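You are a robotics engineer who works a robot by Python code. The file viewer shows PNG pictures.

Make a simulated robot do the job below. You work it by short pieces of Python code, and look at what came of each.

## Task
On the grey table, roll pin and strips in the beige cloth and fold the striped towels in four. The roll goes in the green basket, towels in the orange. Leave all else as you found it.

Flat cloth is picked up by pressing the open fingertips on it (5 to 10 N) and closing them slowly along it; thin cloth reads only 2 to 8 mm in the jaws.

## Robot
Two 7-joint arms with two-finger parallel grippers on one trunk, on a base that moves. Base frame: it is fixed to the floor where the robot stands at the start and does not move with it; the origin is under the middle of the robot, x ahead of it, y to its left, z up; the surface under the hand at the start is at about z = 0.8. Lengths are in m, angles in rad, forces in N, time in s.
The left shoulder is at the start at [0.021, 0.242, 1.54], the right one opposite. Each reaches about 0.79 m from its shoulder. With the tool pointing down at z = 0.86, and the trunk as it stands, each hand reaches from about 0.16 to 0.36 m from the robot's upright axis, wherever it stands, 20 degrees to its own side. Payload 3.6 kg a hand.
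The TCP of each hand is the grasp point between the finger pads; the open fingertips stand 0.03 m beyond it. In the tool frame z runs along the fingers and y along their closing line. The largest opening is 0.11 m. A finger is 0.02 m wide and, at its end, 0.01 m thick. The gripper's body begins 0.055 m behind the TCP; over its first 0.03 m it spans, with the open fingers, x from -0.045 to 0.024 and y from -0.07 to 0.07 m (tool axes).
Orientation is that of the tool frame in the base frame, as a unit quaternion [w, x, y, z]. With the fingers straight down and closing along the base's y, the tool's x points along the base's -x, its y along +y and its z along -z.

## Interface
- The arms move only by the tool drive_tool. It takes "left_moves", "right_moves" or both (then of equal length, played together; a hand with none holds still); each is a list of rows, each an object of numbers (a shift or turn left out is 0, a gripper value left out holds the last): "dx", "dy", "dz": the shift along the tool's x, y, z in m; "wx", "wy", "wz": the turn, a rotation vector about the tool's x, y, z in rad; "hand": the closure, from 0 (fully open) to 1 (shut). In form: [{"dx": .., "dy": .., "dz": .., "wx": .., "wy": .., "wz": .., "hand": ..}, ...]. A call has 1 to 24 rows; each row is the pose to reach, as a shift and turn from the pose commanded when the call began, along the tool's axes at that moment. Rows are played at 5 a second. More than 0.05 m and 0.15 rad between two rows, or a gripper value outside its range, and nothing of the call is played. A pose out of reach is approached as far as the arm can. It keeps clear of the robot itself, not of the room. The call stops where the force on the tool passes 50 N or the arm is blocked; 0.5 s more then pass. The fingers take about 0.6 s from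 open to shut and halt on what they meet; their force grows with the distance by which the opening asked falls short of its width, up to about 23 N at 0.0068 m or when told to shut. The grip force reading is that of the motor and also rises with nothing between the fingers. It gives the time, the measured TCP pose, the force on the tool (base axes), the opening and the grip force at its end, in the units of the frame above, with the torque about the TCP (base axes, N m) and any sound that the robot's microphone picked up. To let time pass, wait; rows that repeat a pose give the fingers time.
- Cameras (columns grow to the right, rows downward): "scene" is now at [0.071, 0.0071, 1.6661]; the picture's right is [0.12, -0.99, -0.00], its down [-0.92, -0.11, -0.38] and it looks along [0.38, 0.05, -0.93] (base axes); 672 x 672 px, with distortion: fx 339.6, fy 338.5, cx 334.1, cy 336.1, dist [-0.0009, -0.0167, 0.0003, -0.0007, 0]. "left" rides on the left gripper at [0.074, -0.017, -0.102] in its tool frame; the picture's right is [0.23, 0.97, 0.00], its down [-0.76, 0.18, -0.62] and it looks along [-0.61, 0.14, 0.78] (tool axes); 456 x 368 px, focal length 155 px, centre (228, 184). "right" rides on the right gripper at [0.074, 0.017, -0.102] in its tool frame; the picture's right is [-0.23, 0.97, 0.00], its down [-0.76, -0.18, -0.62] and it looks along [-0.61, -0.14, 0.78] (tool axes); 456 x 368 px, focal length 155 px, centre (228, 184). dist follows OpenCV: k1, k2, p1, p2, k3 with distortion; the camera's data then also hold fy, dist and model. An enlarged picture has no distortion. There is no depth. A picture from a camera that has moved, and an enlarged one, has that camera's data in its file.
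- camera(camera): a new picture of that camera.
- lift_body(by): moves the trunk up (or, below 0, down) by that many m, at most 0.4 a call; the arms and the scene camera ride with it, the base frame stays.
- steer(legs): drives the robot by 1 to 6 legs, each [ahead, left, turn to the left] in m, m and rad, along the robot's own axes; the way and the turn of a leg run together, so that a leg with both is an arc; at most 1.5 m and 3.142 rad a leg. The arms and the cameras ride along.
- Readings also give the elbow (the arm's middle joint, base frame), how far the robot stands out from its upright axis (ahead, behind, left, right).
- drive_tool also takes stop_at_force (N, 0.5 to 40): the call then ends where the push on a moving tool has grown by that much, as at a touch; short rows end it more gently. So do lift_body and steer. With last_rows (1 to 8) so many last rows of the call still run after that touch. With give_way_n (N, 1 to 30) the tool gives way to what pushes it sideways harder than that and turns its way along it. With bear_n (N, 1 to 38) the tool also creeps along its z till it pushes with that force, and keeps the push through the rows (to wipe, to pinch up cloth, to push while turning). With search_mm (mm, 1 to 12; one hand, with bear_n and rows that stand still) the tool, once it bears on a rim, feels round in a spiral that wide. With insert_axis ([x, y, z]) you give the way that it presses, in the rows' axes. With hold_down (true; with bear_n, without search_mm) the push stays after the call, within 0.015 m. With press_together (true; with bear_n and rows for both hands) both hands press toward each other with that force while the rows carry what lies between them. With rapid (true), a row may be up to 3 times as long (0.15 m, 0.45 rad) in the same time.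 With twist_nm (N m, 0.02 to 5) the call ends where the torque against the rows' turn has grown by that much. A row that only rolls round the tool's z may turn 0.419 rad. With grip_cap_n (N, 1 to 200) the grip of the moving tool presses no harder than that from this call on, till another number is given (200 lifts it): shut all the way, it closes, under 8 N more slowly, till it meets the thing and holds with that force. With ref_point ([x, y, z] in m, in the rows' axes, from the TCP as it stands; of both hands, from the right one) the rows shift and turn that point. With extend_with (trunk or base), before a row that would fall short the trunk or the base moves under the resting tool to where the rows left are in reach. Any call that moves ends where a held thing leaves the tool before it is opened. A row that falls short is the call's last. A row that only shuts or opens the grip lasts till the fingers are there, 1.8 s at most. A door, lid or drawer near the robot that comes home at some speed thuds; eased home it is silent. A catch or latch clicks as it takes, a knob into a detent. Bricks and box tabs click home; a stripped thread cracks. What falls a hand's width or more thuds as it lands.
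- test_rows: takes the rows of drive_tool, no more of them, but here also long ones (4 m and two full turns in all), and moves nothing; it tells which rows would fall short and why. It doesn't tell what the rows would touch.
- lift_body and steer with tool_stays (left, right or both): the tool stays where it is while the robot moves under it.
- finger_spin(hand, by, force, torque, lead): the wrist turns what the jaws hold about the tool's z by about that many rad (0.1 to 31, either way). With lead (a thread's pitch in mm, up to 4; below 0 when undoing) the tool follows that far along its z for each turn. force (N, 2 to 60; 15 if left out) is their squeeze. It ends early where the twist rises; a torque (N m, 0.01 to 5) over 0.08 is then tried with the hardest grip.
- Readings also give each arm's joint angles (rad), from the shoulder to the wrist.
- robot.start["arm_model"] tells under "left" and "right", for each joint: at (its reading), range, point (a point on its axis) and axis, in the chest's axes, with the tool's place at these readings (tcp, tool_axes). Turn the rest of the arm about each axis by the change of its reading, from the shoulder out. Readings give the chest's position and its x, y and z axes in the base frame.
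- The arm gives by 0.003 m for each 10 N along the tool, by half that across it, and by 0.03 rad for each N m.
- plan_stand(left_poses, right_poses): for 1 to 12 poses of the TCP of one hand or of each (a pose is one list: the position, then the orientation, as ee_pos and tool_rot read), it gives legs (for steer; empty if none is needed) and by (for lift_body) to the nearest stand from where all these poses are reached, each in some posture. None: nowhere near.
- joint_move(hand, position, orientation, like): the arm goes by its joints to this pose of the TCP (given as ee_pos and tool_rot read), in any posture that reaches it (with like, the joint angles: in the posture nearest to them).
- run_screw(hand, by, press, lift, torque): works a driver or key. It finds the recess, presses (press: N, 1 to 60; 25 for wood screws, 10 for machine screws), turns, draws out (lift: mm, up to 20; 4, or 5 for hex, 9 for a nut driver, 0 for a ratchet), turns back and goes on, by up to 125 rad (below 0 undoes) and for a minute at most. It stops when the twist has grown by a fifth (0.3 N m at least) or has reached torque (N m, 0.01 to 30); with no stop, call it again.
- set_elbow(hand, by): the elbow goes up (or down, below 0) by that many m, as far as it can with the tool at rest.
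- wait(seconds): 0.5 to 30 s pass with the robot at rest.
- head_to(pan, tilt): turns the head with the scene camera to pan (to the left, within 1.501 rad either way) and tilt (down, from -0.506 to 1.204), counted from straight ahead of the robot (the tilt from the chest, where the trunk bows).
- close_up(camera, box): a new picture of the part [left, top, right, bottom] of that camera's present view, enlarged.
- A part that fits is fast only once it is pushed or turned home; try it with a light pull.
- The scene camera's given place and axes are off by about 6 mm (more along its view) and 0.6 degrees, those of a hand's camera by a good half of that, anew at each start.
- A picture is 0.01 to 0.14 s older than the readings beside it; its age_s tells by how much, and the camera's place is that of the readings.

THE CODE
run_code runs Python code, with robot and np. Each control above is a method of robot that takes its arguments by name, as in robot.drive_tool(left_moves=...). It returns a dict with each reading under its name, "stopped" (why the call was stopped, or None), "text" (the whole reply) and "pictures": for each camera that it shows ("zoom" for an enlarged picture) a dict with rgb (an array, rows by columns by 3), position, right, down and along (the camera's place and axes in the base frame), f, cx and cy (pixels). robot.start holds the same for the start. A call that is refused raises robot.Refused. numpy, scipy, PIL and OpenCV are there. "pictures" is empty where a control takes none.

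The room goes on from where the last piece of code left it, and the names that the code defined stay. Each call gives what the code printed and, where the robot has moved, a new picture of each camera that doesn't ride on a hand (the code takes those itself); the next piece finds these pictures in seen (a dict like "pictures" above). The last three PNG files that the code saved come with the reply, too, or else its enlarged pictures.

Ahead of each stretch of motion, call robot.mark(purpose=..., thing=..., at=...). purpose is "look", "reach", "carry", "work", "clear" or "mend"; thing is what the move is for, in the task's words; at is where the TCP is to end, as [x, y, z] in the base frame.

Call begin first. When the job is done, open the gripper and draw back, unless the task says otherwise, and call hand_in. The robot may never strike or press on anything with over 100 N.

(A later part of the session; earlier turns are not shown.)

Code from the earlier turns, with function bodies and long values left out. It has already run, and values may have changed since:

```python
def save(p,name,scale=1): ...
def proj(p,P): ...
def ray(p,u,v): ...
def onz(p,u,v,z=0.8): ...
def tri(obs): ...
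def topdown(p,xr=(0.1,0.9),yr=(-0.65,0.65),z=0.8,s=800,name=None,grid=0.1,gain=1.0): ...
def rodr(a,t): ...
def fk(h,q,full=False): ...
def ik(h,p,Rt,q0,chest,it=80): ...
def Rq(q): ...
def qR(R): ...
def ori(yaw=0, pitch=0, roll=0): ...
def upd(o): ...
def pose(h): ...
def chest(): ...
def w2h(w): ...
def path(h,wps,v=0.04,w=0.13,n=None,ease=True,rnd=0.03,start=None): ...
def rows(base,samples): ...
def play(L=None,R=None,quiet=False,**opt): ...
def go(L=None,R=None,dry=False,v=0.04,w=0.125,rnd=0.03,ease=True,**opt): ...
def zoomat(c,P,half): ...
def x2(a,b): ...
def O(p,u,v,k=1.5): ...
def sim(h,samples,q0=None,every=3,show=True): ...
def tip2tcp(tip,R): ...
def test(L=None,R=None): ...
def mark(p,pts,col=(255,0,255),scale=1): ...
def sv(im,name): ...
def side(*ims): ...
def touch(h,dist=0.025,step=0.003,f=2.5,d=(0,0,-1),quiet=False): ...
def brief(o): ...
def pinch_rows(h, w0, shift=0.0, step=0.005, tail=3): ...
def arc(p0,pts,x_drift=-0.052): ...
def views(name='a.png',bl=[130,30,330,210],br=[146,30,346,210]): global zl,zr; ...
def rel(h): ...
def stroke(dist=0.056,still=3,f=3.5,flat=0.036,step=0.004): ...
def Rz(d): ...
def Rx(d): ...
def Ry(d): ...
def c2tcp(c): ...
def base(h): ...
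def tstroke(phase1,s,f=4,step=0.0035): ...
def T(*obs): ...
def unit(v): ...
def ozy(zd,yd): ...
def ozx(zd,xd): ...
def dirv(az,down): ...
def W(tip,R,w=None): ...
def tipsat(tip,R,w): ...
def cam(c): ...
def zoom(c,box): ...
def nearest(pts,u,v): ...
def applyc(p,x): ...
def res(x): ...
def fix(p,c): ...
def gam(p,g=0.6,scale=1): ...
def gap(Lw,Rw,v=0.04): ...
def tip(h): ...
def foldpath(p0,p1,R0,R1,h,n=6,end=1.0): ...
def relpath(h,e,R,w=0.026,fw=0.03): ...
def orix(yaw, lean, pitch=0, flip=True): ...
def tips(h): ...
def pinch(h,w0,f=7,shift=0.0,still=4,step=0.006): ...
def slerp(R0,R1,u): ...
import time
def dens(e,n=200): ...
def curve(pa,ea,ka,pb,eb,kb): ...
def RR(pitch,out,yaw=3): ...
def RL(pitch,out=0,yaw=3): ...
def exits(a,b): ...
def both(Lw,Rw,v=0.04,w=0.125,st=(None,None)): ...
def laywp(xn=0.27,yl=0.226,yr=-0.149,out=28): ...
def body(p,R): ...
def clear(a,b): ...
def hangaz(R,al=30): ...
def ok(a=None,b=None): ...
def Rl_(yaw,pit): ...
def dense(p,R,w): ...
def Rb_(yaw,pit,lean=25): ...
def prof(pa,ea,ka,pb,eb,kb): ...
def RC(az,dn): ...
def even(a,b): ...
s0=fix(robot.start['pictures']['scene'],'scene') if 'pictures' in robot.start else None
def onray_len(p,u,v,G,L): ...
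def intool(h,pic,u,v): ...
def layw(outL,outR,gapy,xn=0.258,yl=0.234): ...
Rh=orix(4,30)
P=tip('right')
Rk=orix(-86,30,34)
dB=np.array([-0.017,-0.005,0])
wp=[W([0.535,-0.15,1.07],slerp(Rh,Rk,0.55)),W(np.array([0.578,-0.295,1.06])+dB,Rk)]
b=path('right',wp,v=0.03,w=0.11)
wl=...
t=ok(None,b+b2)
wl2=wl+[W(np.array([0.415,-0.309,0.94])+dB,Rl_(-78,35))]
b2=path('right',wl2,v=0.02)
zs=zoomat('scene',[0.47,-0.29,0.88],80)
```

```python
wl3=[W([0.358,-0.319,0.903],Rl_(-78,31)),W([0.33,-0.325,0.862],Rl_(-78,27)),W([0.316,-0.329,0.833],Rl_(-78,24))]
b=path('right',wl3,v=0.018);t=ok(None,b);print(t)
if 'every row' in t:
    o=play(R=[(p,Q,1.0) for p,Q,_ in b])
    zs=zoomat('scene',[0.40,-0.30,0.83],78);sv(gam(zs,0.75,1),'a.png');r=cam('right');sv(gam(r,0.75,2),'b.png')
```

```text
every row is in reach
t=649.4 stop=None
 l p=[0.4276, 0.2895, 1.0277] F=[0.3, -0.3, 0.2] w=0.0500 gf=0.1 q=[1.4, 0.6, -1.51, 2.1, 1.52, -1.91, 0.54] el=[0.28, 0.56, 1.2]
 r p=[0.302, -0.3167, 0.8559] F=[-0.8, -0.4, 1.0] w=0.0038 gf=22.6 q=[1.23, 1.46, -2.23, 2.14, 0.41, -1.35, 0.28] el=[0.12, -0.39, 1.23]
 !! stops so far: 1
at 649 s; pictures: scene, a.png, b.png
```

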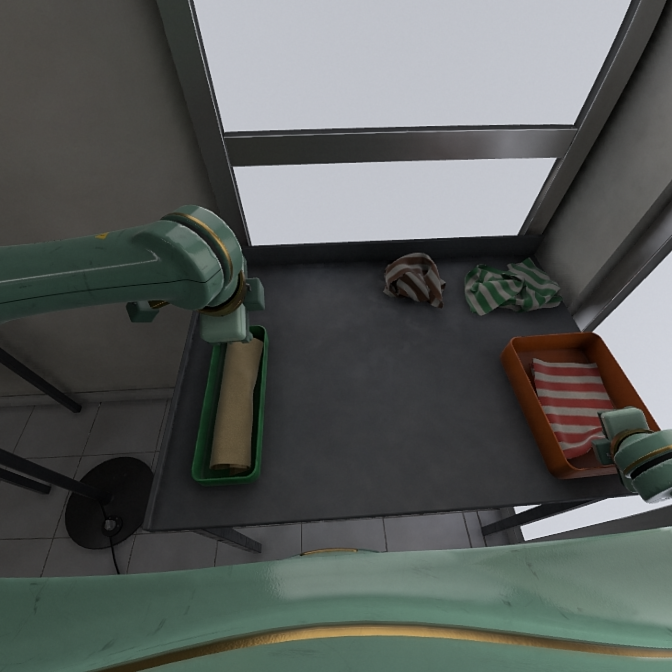

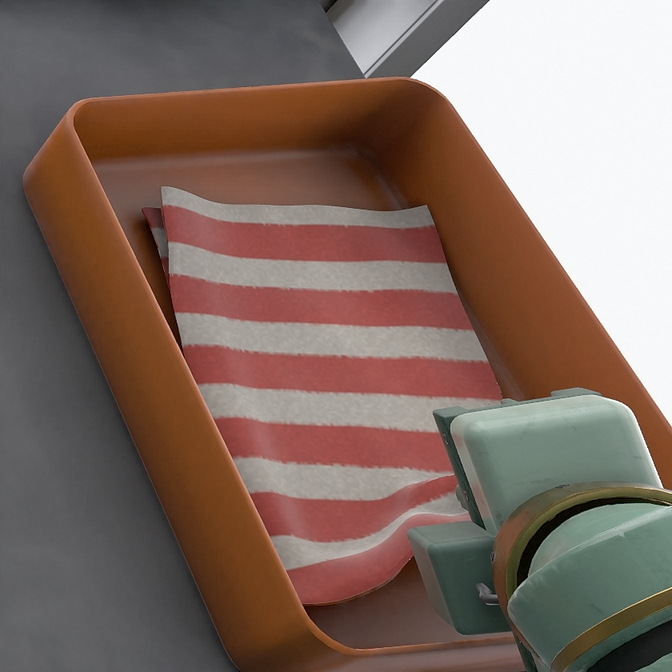

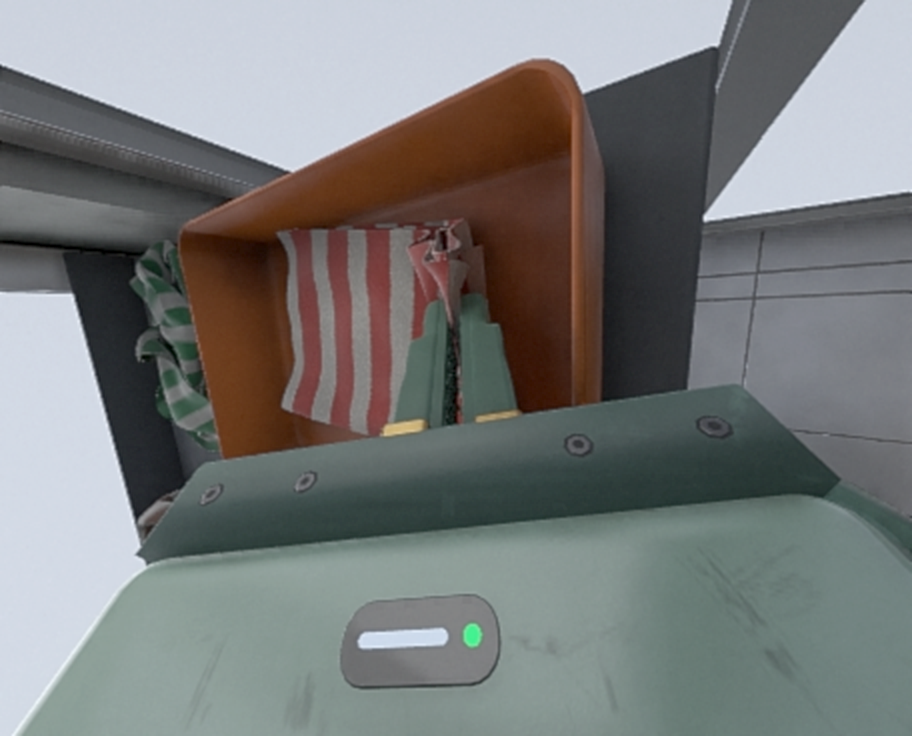

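```python
P=tip('right');R1=Rl_(-78,29)
s1=[(tip2tcp(P+[0,0,0.002],R1),R1,1.0),W(P+[0,0,0.002],R1,0.018),W(P+[0,0,0.002],R1,0.018)]
Rp=Rb_(-86,10,20)
s2=path('right',[W(P+[-0.014,0.012,0.03],R1,0.018),W([0.33,-0.305,0.905],Rl_(-80,22),0.018),W([0.44,-0.30,0.895],Rp,0.018),W([0.485,-0.299,0.846],Rp,0.018)],v=0.028,rnd=0.01,start=s1[-1])
t=ok(None,s1+s2);print(t);q,e=sim('right',s1+s2,every=4)
if 'every row' in t:
    o=play(R=s1,quiet=True)
    robot.mark(purpose="mend",thing="orange basket",at=[0.51,-0.288,0.872])
    o=play(R=s2)
    zs=zoomat('scene',[0.40,-0.30,0.83],78);sv(gam(zs,0.75,1),'a.png');r=cam('right');sv(gam(r,0.75,2),'b.png')
```

```text
every row is in reach
r 0 [ 0.3   -0.317  0.857] el [ 0.12 -0.39  1.23] q [ 1.2   1.46 -2.25  2.14  0.28 -1.35  0.4 ] err 0.0000
r 4 [ 0.29  -0.304  0.89 ] el [ 0.09 -0.4   1.24] q [ 1.24  1.55 -2.22  2.28  0.36 -1.44  0.32] err 0.0000
r 8 [ 0.369 -0.291  0.926] el [ 0.14 -0.39  1.24] q [ 1.45  1.44 -2.02  2.16  1.03 -1.49 -0.07] err 0.0000
r 12 [ 0.458 -0.29   0.897] el [ 0.21 -0.35  1.23] q [ 1.47  1.17 -1.97  1.71  1.34 -1.32 -0.36] err 0.0000
r 14 [ 0.479 -0.289  0.874] el [ 0.23 -0.34  1.22] q [ 1.42  1.08 -1.97  1.57  1.34 -1.24 -0.41] err 0.0003
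t=653.1 stop=None
 l p=[0.4277, 0.2895, 1.0277] F=[0.2, -0.2, 0.2] w=0.0500 gf=0.0 q=[1.4, 0.6, -1.51, 2.1, 1.52, -1.91, 0.54] el=[0.28, 0.56, 1.2]
 r p=[0.48, -0.2893, 0.874] F=[-0.5, -0.2, 0.2] w=0.0178 gf=0.1 q=[1.36, 1.09, -1.88, 1.57, 1.32, -1.28, -0.41] el=[0.23, -0.34, 1.21]
 !! stops so far: 1
at 653 s; pictures: scene, a.png, b.png
```

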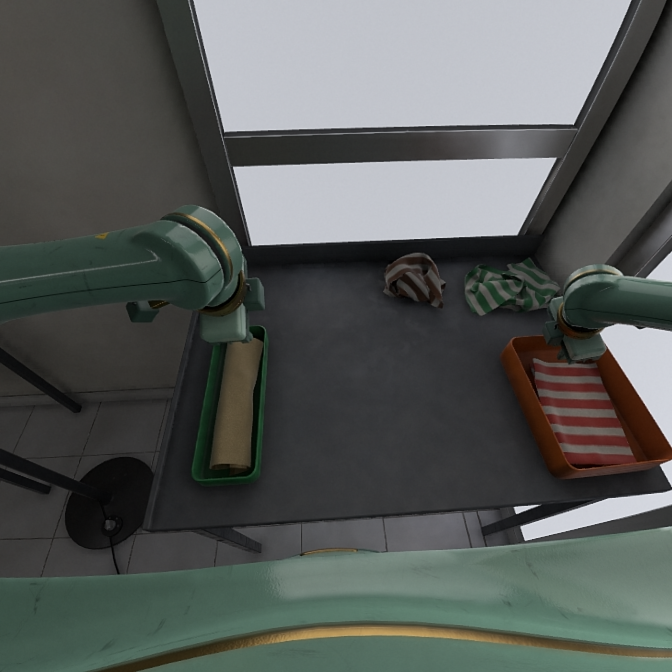

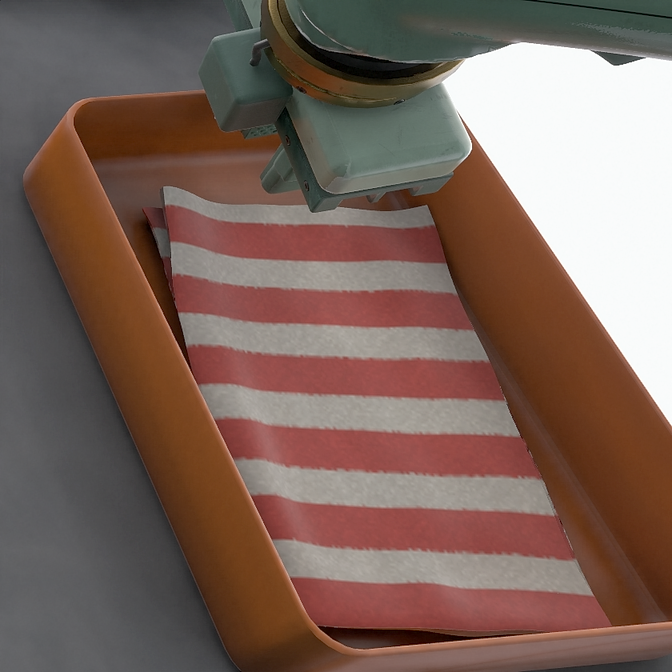

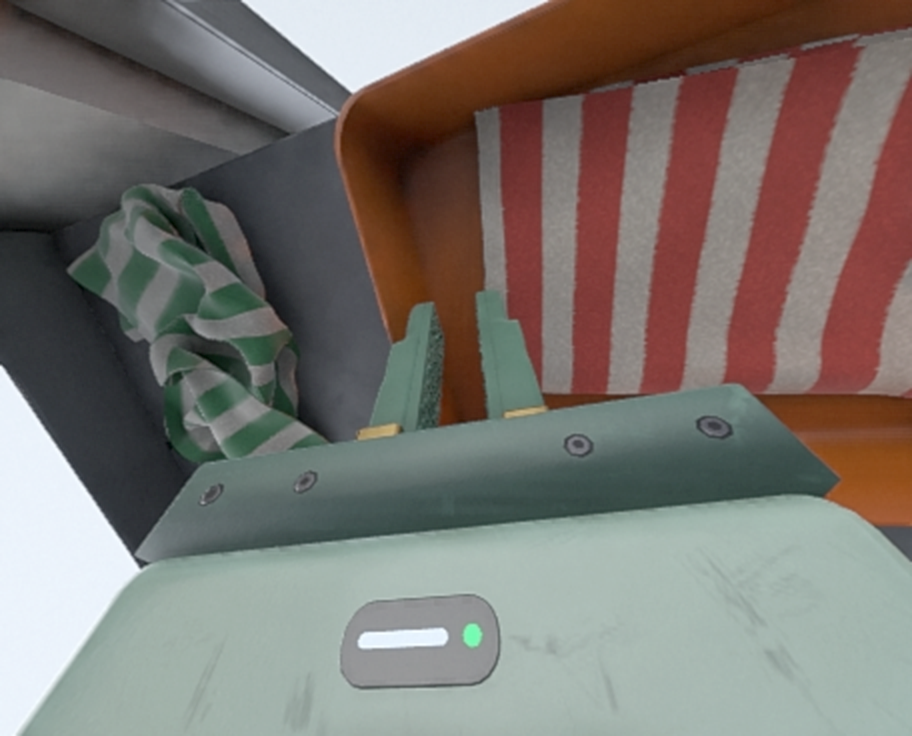

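```python
print(onz(r,381/2,290/2,0.855),onz(r,345/2,165/2,0.855))
P=tip('right');print(P)
s1=path('right',[W([0.497,-0.298,0.842],Rp,0.018),W([0.516,-0.2965,0.842],Rp,0.018)],v=0.007,rnd=0.003)
o=play(R=s1,stop_at_force=6)
s=cam('scene');a1=topdown(s,xr=(0.18,0.62),yr=(-0.48,-0.14),z=0.855,s=1400,grid=0.05);sv(side(a0_:=topdown(s0,xr=(0.18,0.62),yr=(-0.48,-0.14),z=0.855,s=1400,grid=0.05),a1),'a.png')
zg=zoomat('scene',[0.66,-0.22,0.83],55);sv(gam(zg,0.75,1),'b.png')
zb=zoomat('scene',[0.67,-0.02,0.83],42);sv(gam(zb,0.75,1),'c.png')
```

```text
[ 0.5188 -0.3159  0.855 ] [ 0.523  -0.3684  0.855 ]
[ 0.4857 -0.2994  0.8463]
t=654.8 stop=None
 l p=[0.4278, 0.2896, 1.0276] F=[0.3, -0.3, 0.3] w=0.0500 gf=0.0 q=[1.4, 0.6, -1.51, 2.1, 1.52, -1.91, 0.54] el=[0.28, 0.56, 1.2]
 r p=[0.5107, -0.2871, 0.8701] F=[-0.9, 0.0, 0.2] w=0.0178 gf=0.0 q=[1.35, 1.0, -1.86, 1.42, 1.38, -1.26, -0.49] el=[0.25, -0.32, 1.2]
 !! stops so far: 1
at 655 s; pictures: scene, a.png, b.png, c.png
```

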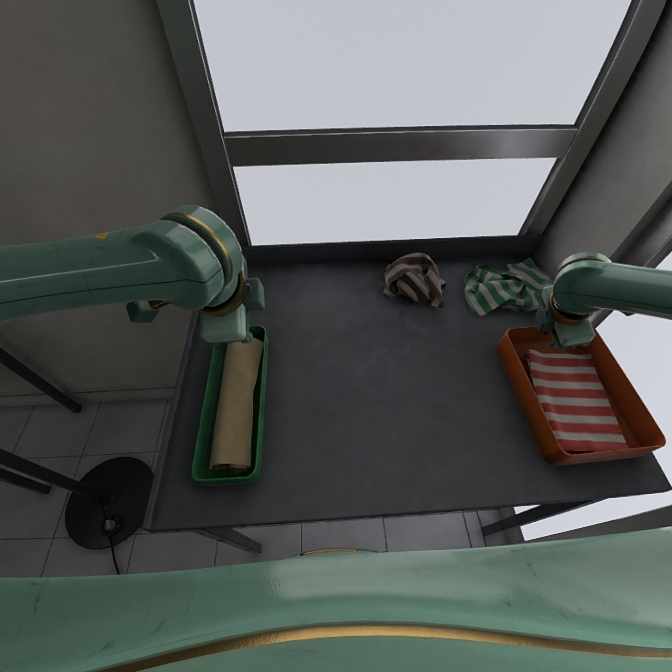

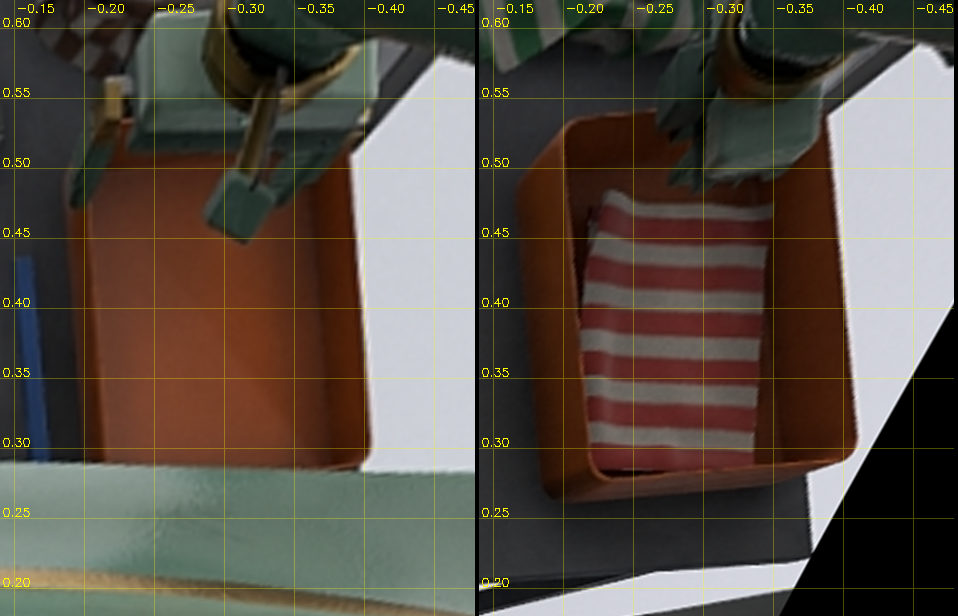

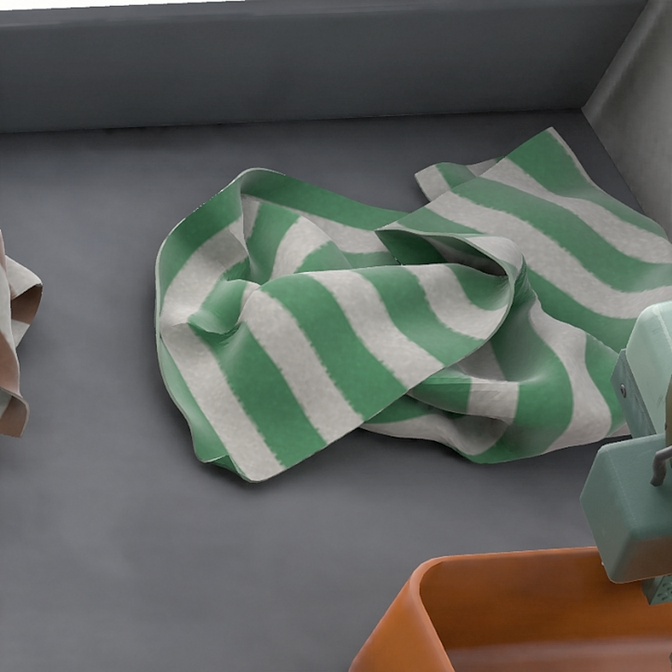

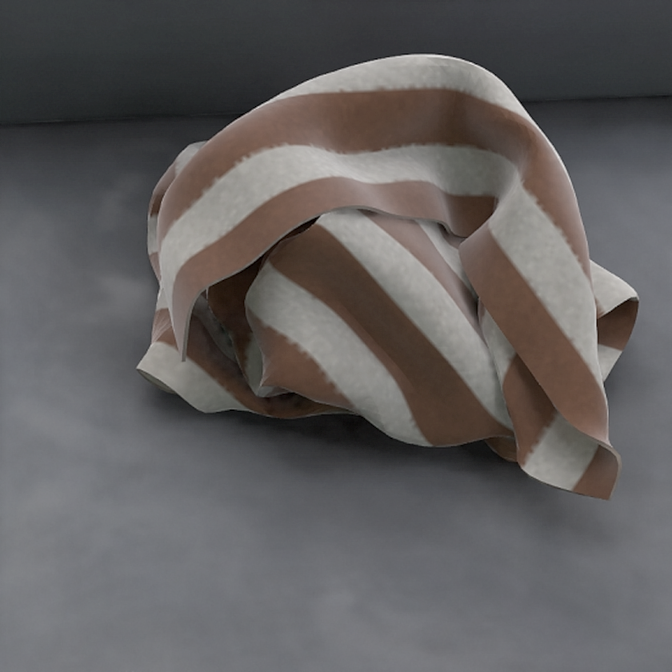

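```python
P=tip('right');Rv=orix(-5,35)
s2=path('right',[W(P+[-0.008,0,0.012],Rp,0.018),W(P+[-0.005,0.015,0.06],Rp,0.022),W([0.57,-0.22,0.925],slerp(Rp,Rv,0.55),0.035),W([0.615,-0.165,0.905],Rv,0.04)],v=0.028,w=0.14,rnd=0.01)
t=ok(None,s2);print(t);q,e=sim('right',s2,every=4)
if 'every row' in t:
    robot.mark(purpose="mend",thing="green striped towel",at=[0.63,-0.16,0.86])
    zg=zoomat('scene',[0.66,-0.19,0.83],42)
    o=play(R=s2)
    zr=zoomat('right',[0.66,-0.19,0.82],95);sv(gam(zr,0.75,2),'a.png');sv(gam(zg,0.75,1),'b.png')
```

```text
every row is in reach
r 0 [ 0.504 -0.286  0.883] el [ 0.24 -0.33  1.21] q [ 1.38  1.04 -1.85  1.48  1.38 -1.29 -0.47] err 0.0003
r 4 [ 0.522 -0.253  0.937] el [ 0.25 -0.33  1.23] q [ 1.48  1.05 -1.84  1.62  1.37 -1.41 -0.59] err 0.0000
r 8 [ 0.556 -0.214  0.95 ] el [ 0.26 -0.32  1.23] q [ 1.49  1.01 -1.84  1.65  1.21 -1.26 -1.02] err 0.0000
r 12 [ 0.588 -0.175  0.934] el [ 0.27 -0.31  1.22] q [ 1.47  0.93 -1.87  1.56  1.07 -0.98 -1.54] err 0.0000
r 14 [ 0.598 -0.164  0.93 ] el [ 0.28 -0.3   1.22] q [ 1.46  0.91 -1.88  1.52  1.06 -0.89 -1.7 ] err 0.0003
t=658.1 stop=None
 l p=[0.4278, 0.2897, 1.0275] F=[0.3, -0.4, 0.3] w=0.0500 gf=0.0 q=[1.39, 0.6, -1.51, 2.1, 1.52, -1.9, 0.54] el=[0.28, 0.56, 1.2]
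 r p=[0.5978, -0.1625, 0.9293] F=[-0.9, -0.6, 0.8] w=0.0389 gf=0.1 q=[1.45, 0.91, -1.86, 1.51, 1.07, -0.9, -1.72] el=[0.28, -0.3, 1.22]
 !! stops so far: 1
at 658 s; pictures: scene, a.png, b.png
```

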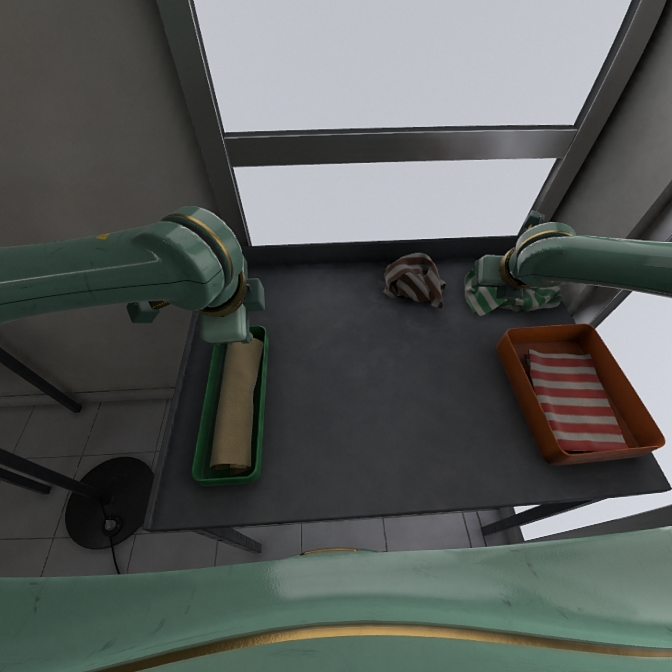

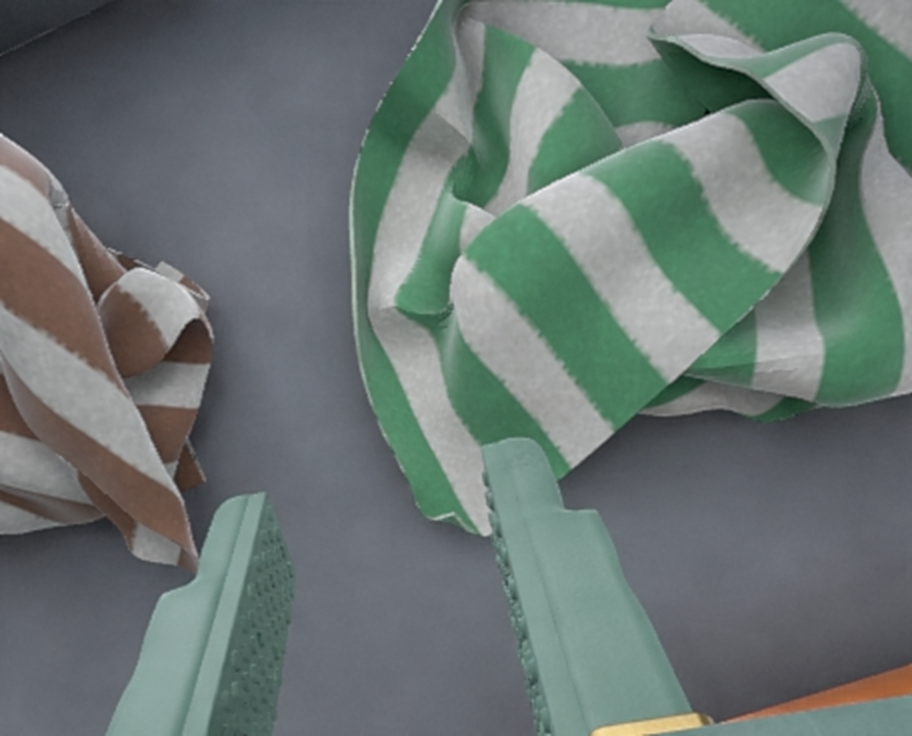

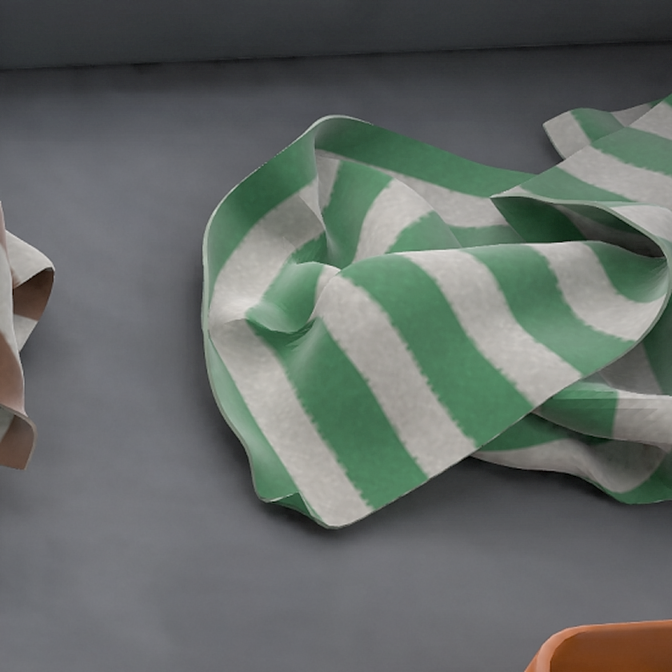

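```python
print('corner');T((zg,298,492,1),(zr,455,514,2))
print('long b3');T((zg,428,479,1),(zr,570,468,2));T((zg,476,451,1),(zr,614,430,2));T((zg,535,409,1),(zr,668,382,2))
print('crease');T((zg,246,318,1),(zr,398,305,2))
E=curve(zr,[(420,505),(385,435),(360,360),(352,280),(351,190),(365,135)],2,zg,np.array([(262,500),(245,450),(220,405),(207,360),(203,300),(204,235),(218,203),(260,165),(320,118)]),1)
print('b1');curve(zr,[(440,495),(400,385),(370,305),(378,230)],2,zg,np.array([(300,490),(265,440),(235,380),(211,335),(215,280),(250,230),(315,180)]),1)
```

```text
corner
[ 0.6186 -0.1776  0.8079] [0.0007 0.0007]
long b3
[ 0.6224 -0.216   0.8099] [0.0009 0.0009]
[ 0.6294 -0.2305  0.8143] [0.0013 0.0013]
[ 0.637  -0.246   0.8244] [0.0015 0.0015]
crease
[ 0.6882 -0.1778  0.8079] [0.0002 0.0002]
[ 0.625 -0.168  0.804] 0.0001 7
[ 0.65  -0.163  0.807] 0.0 42
[ 0.674 -0.162  0.81 ] 0.0001 74
[ 0.699 -0.166  0.811] 0.0001 101
[ 0.725 -0.173  0.814] 0.0001 131
[ 0.727 -0.181  0.833] 0.0 163
b1
[ 0.625 -0.175  0.809] 0.0001 11
[ 0.665 -0.172  0.803] 0.0001 64
[ 0.692 -0.169  0.805] 0.0 105
[ 0.713 -0.178  0.807] 0.0 135
at 658 s; pictures: none, as the robot has not moved
```

```python
Rv=orix(0,34);Pg=np.array([0.650,-0.1715,0.825])
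b=path('right',[W(Pg+[-0.008,0,0.02],Rv,0.036),W(Pg,Rv,0.036)],v=0.022);b3=path('right',[W(Pg-[0,0,0.022],Rv,0.036)],start=b[-1])
t=ok(None,b+b3);print(t)
if 'every row' in t:
    o=play(R=b,quiet=True)
    o=touch('right',0.022,0.003,2.5);print(tip('right'))
    zr=zoomat('right',[0.65,-0.175,0.81],70);sv(gam(zr,0.75,2),'a.png')
```

```text
every row is in reach
t=661.6 stop=stopped in row 8 (right hand): the force on the tool changed by as much as was asked; the commanded pose now lies on the row's line, as far along as the tool got
 l p=[0.4275, 0.2897, 1.0276] F=[0.4, -0.6, 0.6] w=0.0500 gf=0.1 q=[1.39, 0.6, -1.51, 2.1, 1.52, -1.9, 0.54] el=[0.28, 0.56, 1.2]
 r p=[0.633, -0.1719, 0.8335] F=[-1.2, -0.8, 1.2] w=0.0359 gf=0.1 q=[1.26, 0.68, -1.88, 1.01, 1.15, -0.52, -2.1] el=[0.3, -0.24, 1.16]
 !! stops so far: 1
 !! stopped in row 8 (right hand): the force on the tool changed by as much as was asked; the commanded pose now lies on the row's line, as far along as the tool got
[ 0.6499 -0.1718  0.8087]
at 662 s; pictures: scene, a.png
```

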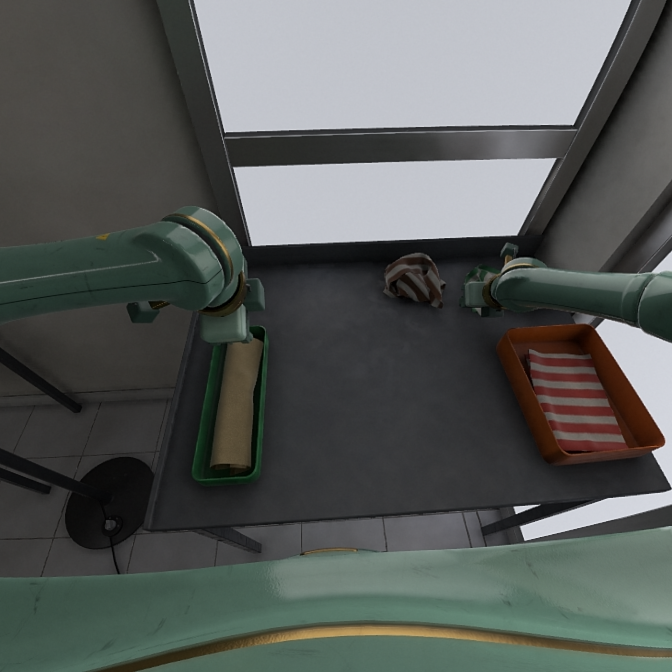

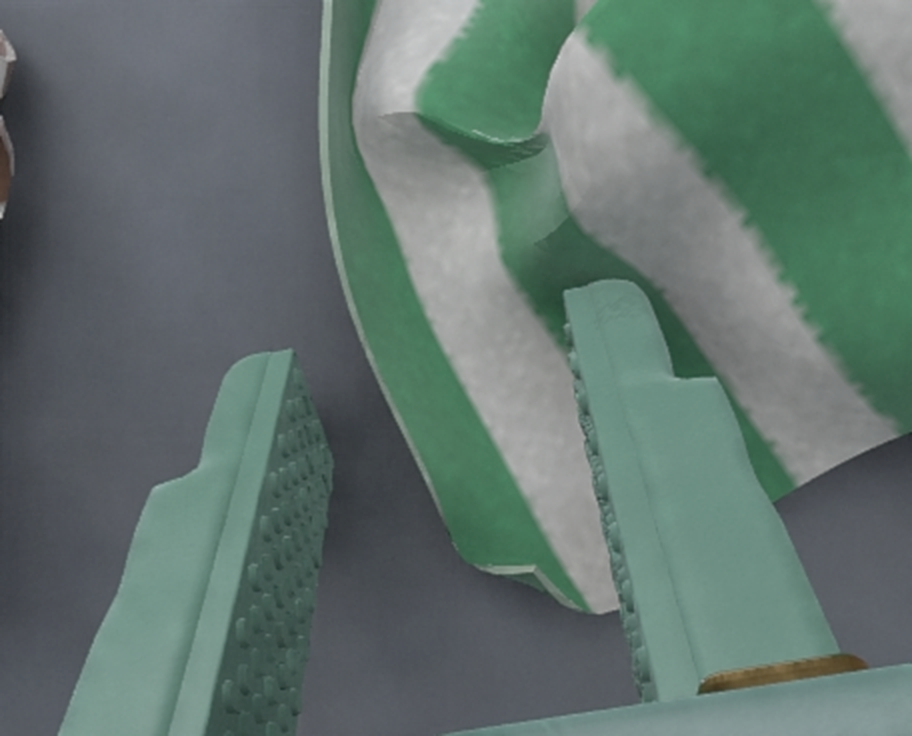

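```python
o=pinch('right',0.036,f=5,shift=0.75,still=2,step=0.006)
zr=zoomat('right',[0.65,-0.175,0.81],70);sv(gam(zr,0.75,2),'a.png')
P=tip('right')
RH=ozx(dirv(10,28),[0,-1,0])
wp=[W(P+[0,-0.003,0.05],Rv),W([0.655,-0.21,1.05],slerp(Rv,RH,0.35)),W([0.63,-0.19,1.30],slerp(Rv,RH,0.8)),W([0.585,-0.08,1.33],RH),W([0.57,0.05,1.31],RH)]
b=path('right',wp,v=0.038);t=ok(None,b);print(t);q,e=sim('right',b,every=4)
```

```text
press [ 0.6328 -0.172   0.8332] [-0.6, -0.8, 3.5]
t=664.3 stop=None
 l p=[0.4273, 0.2898, 1.0278] F=[0.6, -0.4, 0.7] w=0.0500 gf=0.1 q=[1.39, 0.6, -1.51, 2.1, 1.52, -1.9, 0.54] el=[0.28, 0.56, 1.2]
 r p=[0.6328, -0.1834, 0.8333] F=[-1.8, -0.5, 5.5] w=0.0019 gf=22.5 q=[1.26, 0.69, -1.89, 0.99, 1.19, -0.49, -2.16] el=[0.3, -0.25, 1.16]
 !! stops so far: 1
every row is in reach
r 0 [ 0.633 -0.184  0.852] el [ 0.3  -0.26  1.17] q [ 1.3   0.73 -1.89  1.06  1.2  -0.54 -2.14] err 0.0000
r 4 [ 0.634 -0.201  0.982] el [ 0.27 -0.31  1.23] q [ 1.52  0.97 -1.81  1.37  1.39 -0.72 -2.  ] err 0.0000
r 8 [ 0.629 -0.21   1.124] el [ 0.23 -0.35  1.28] q [ 1.73  1.13 -1.7   1.54  1.59 -0.87 -1.71] err 0.0000
r 12 [ 0.612 -0.199  1.266] el [ 0.21 -0.36  1.31] q [ 1.96  1.18 -1.61  1.65  1.69 -1.07 -1.23] err 0.0000
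r 16 [ 0.571 -0.113  1.337] el [ 0.22 -0.34  1.34] q [ 2.11  1.11 -1.6   1.91  1.52 -1.25 -0.4 ] err 0.0000
r 20 [0.548 0.012 1.329] el [ 0.27 -0.28  1.37] q [ 2.14  0.82 -1.64  2.02  1.41 -1.45  0.16] err 0.0000
r 22 [0.544 0.045 1.324] el [ 0.29 -0.26  1.38] q [ 2.14  0.73 -1.66  2.01  1.4  -1.49  0.26] err 0.0002
at 664 s; pictures: scene, a.png
```

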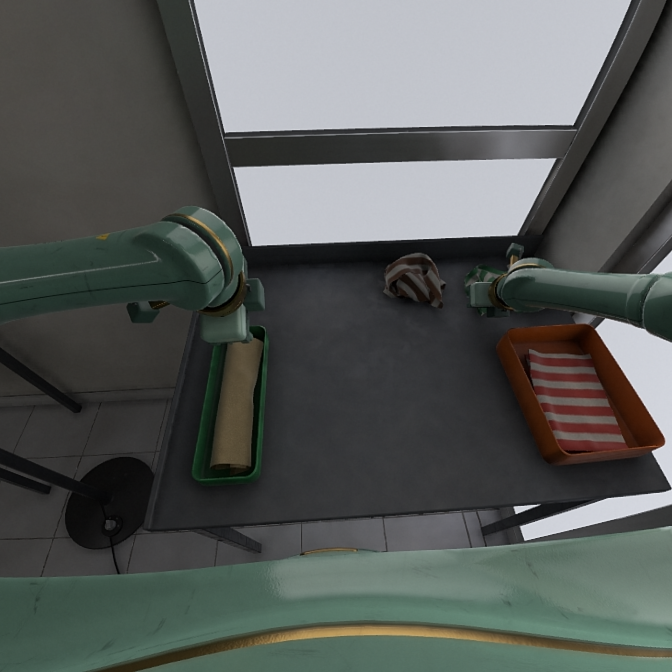

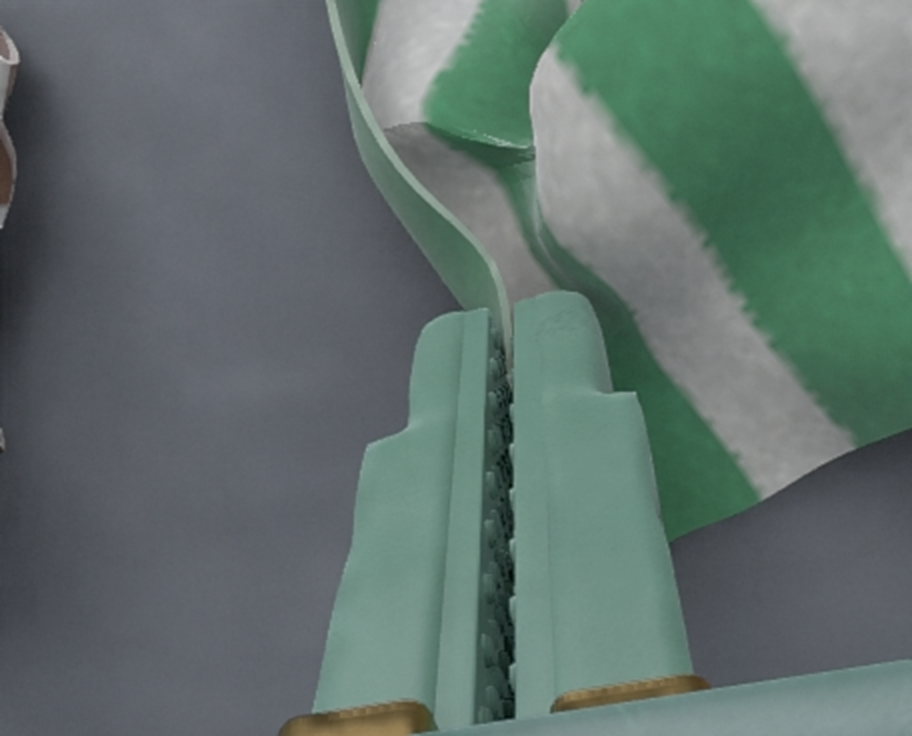

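```python
robot.mark(purpose="mend",thing="green striped towel",at=[0.544,0.045,1.324])
o=play(R=[(p,Q,1.0) for p,Q,_ in b]);time.sleep(2.0)
zs=zoomat('scene',[0.57,0.05,1.02],130);sv(gam(zs,0.7,1),'a.png');r=cam('right');sv(gam(r,0.7,2),'b.png')
```

```text
t=669.3 stop=None
 l p=[0.4279, 0.2895, 1.0276] F=[0.3, -0.2, 0.4] w=0.0500 gf=0.0 q=[1.4, 0.6, -1.51, 2.1, 1.52, -1.9, 0.54] el=[0.28, 0.56, 1.2]
 r p=[0.5458, 0.0459, 1.3214] F=[-1.8, -1.6, 0.4] w=0.0019 gf=23.1 q=[2.13, 0.72, -1.65, 2.01, 1.4, -1.49, 0.26] el=[0.29, -0.26, 1.38]
 !! stops so far: 1
at 672 s; pictures: scene, a.png, b.png
```

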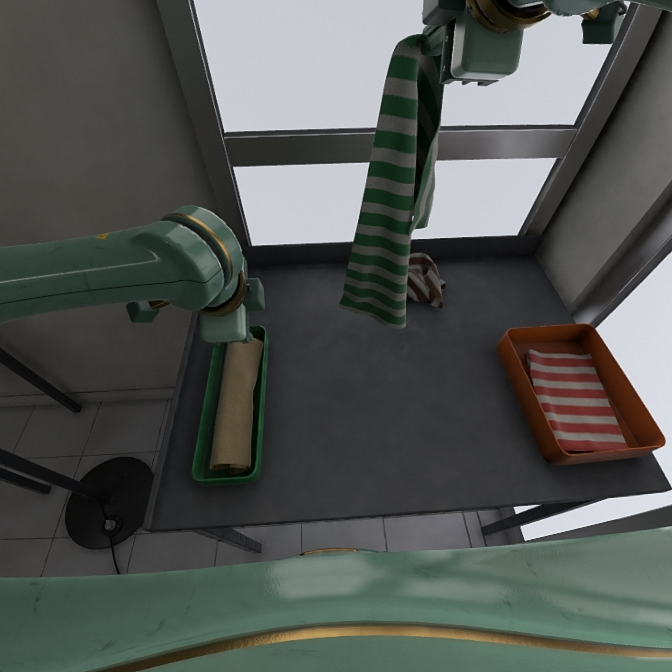

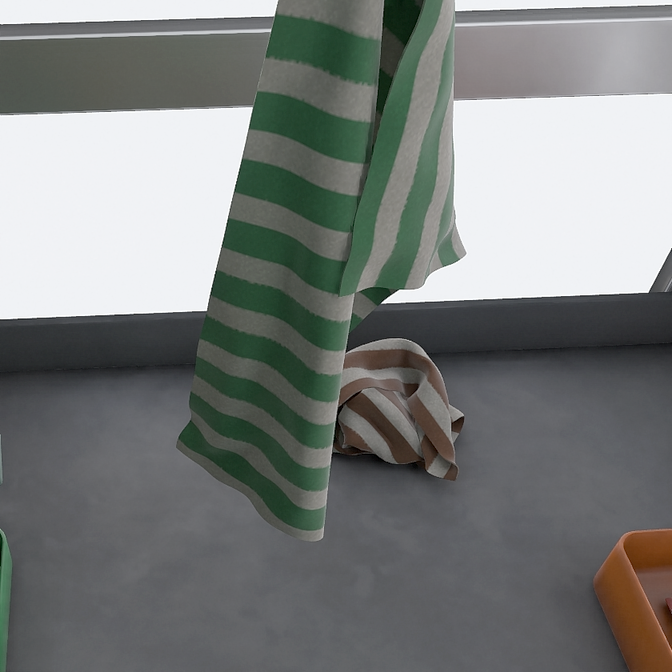

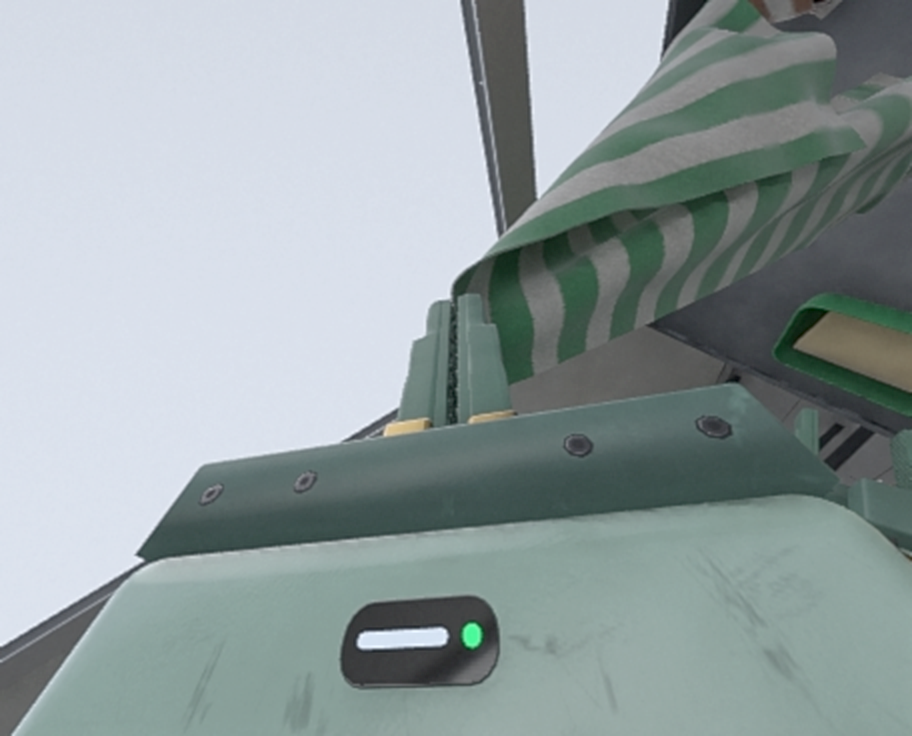

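```python
zs=zoomat('scene',[0.55,0.11,0.90],45);zr=zoom('right',[356,20,456,140]);sv(gam(zs,0.7,1),'a.png');sv(gam(zr,0.7,2),'b.png');print(zr['rgb'].shape)
G0=tip('right')
```

```text
(368, 456, 3)
at 675 s; pictures: a.png, b.png
```

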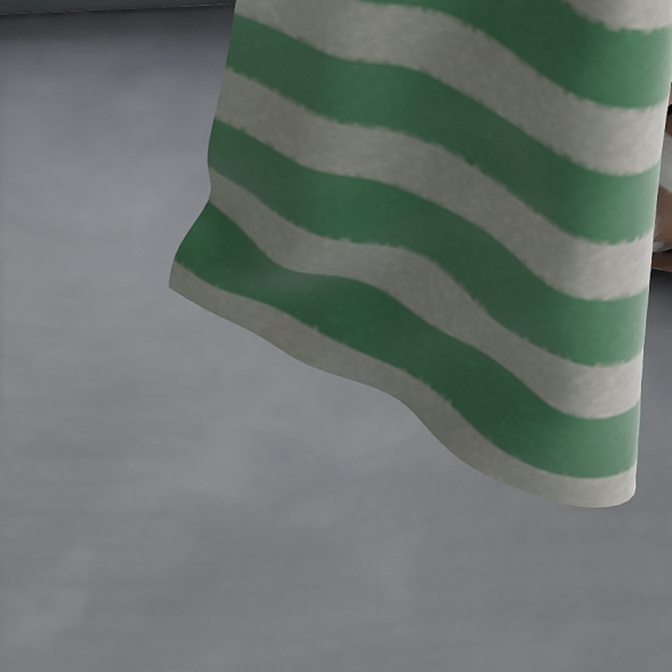

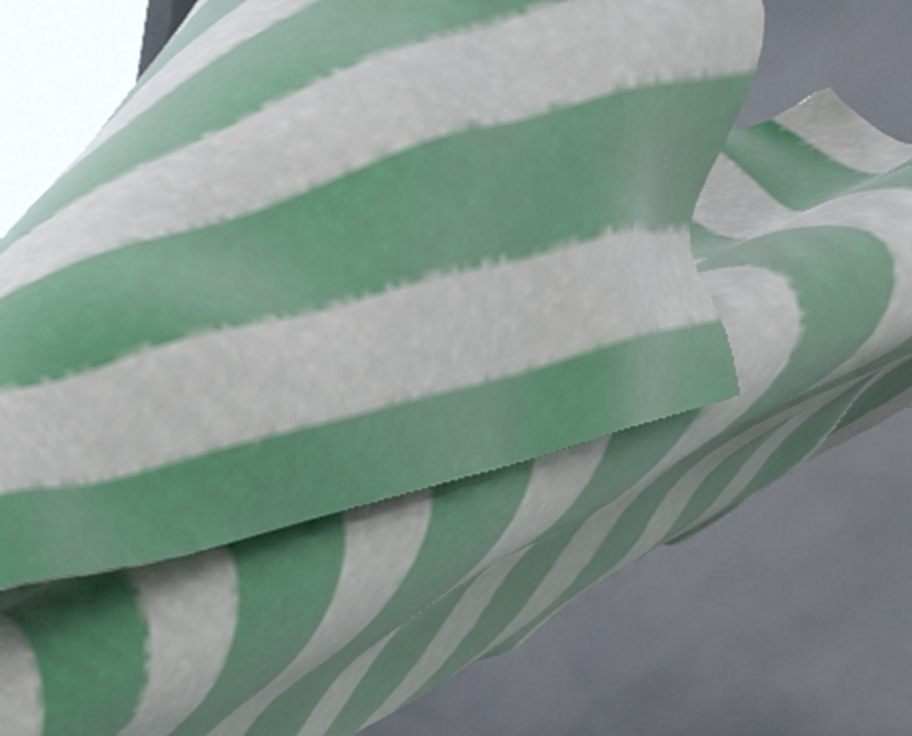

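```python
for uv,L_ in [((169,287),0.388),((290,350),0.39),((400,400),0.392),((480,475),0.396),((600,507),0.40)]:
    print(uv,np.round(onray_len(zs,*uv,G0,L_)[1],3))
```

```text
(169, 287) [0.536 0.154 0.935]
(290, 350) [0.522 0.124 0.927]
(400, 400) [0.51  0.097 0.923]
(480, 475) [0.488 0.078 0.921]
(600, 507) [0.481 0.049 0.918]
at 675 s; pictures: none, as the robot has not moved
```

```python
Rr=pose('right')[1];R2=Rz(42)@Rr
Rw=[W([0.60,0.085,1.32],R2)]
Lw=[W([0.47,0.26,0.975],slerp(pose('left')[1],RC(-72,10),0.6),0.04),W([0.485,0.215,0.962],RC(-72,10),0.035)]
a,b=both(Lw,Rw,v=0.03,w=0.12);t=ok(a,b);print(t,len(a));sim('left',a,every=3);sim('right',b,every=4)
print('left lowest',np.round([body(p,R)[:,2].min() for p,R,_ in a],3))
```

```text
every row is in reach 14
l 0 [0.43  0.289 1.025] el [0.27 0.57 1.19] q [ 1.36  0.63 -1.47  2.09  1.48 -1.82  0.48] err 0.0000
l 3 [0.442 0.285 1.012] el [0.23 0.6  1.16] q [ 1.18  0.76 -1.31  2.05  1.37 -1.39  0.18] err 0.0000
l 6 [0.455 0.282 0.999] el [0.2  0.62 1.14] q [ 1.01  0.83 -1.2   1.94  1.45 -0.96 -0.19] err 0.0000
l 9 [0.466 0.266 0.984] el [0.18 0.61 1.1 ] q [ 0.85  0.78 -1.11  1.76  1.83 -0.67 -0.73] err 0.0001
l 12 [0.474 0.246 0.97 ] el [0.17 0.57 1.05] q [ 0.65  0.62 -0.89  1.55  2.3  -0.76 -1.21] err 0.0000
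l 13 [0.476 0.243 0.967] el [0.17 0.56 1.04] q [ 0.62  0.58 -0.86  1.5   2.36 -0.8  -1.26] err 0.0000
r 0 [0.548 0.047 1.322] el [ 0.29 -0.26  1.38] q [ 2.12  0.74 -1.64  2.    1.4  -1.45  0.21] err 0.0000
r 4 [0.559 0.052 1.326] el [ 0.29 -0.28  1.36] q [ 2.05  0.8  -1.57  1.93  1.42 -1.18 -0.18] err 0.0000
r 8 [0.571 0.058 1.33 ] el [ 0.29 -0.28  1.34] q [ 1.99  0.82 -1.51  1.81  1.62 -0.98 -0.65] err 0.0000
r 12 [0.582 0.064 1.334] el [ 0.3  -0.27  1.33] q [ 1.91  0.79 -1.43  1.64  1.93 -0.94 -1.13] err 0.0000
r 13 [0.584 0.064 1.334] el [ 0.3  -0.27  1.33] q [ 1.9   0.79 -1.41  1.62  1.97 -0.95 -1.18] err 0.0003
left lowest [0.985 0.98  0.976 0.972 0.969 0.966 0.964 0.961 0.959 0.944 0.928 0.912
 0.901 0.894]
at 675 s; pictures: scene
```

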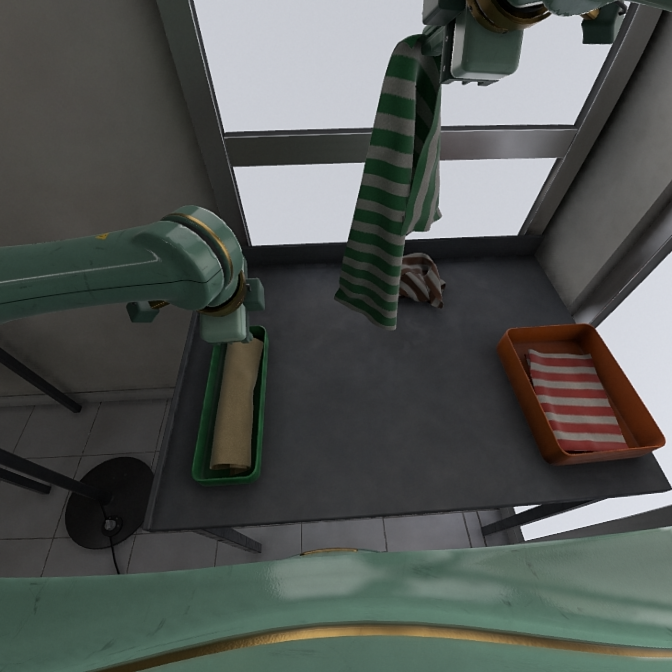

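```python
robot.mark(purpose="mend",thing="green striped towel",at=[0.49,0.17,0.955])
o=play(a,[(p,Q,1.0) for p,Q,_ in b]);time.sleep(2.4)
l=cam('left');sv(gam(l,0.7,2),'a.png')
zs=zoomat('scene',[0.52,0.13,0.93],60);sv(gam(zs,0.7,1),'b.png')
```

```text
t=678.6 stop=None
 l p=[0.4755, 0.2439, 0.9674] F=[0.3, -0.2, 0.5] w=0.0370 gf=0.0 q=[0.6, 0.57, -0.83, 1.51, 2.34, -0.82, -1.25] el=[0.16, 0.56, 1.04]
 r p=[0.5834, 0.0642, 1.3354] F=[-1.7, -1.9, -0.2] w=0.0019 gf=23.0 q=[1.9, 0.78, -1.4, 1.62, 1.97, -0.96, -1.18] el=[0.3, -0.27, 1.33]
 !! stops so far: 1
at 679 s; pictures: scene, a.png, b.png
```

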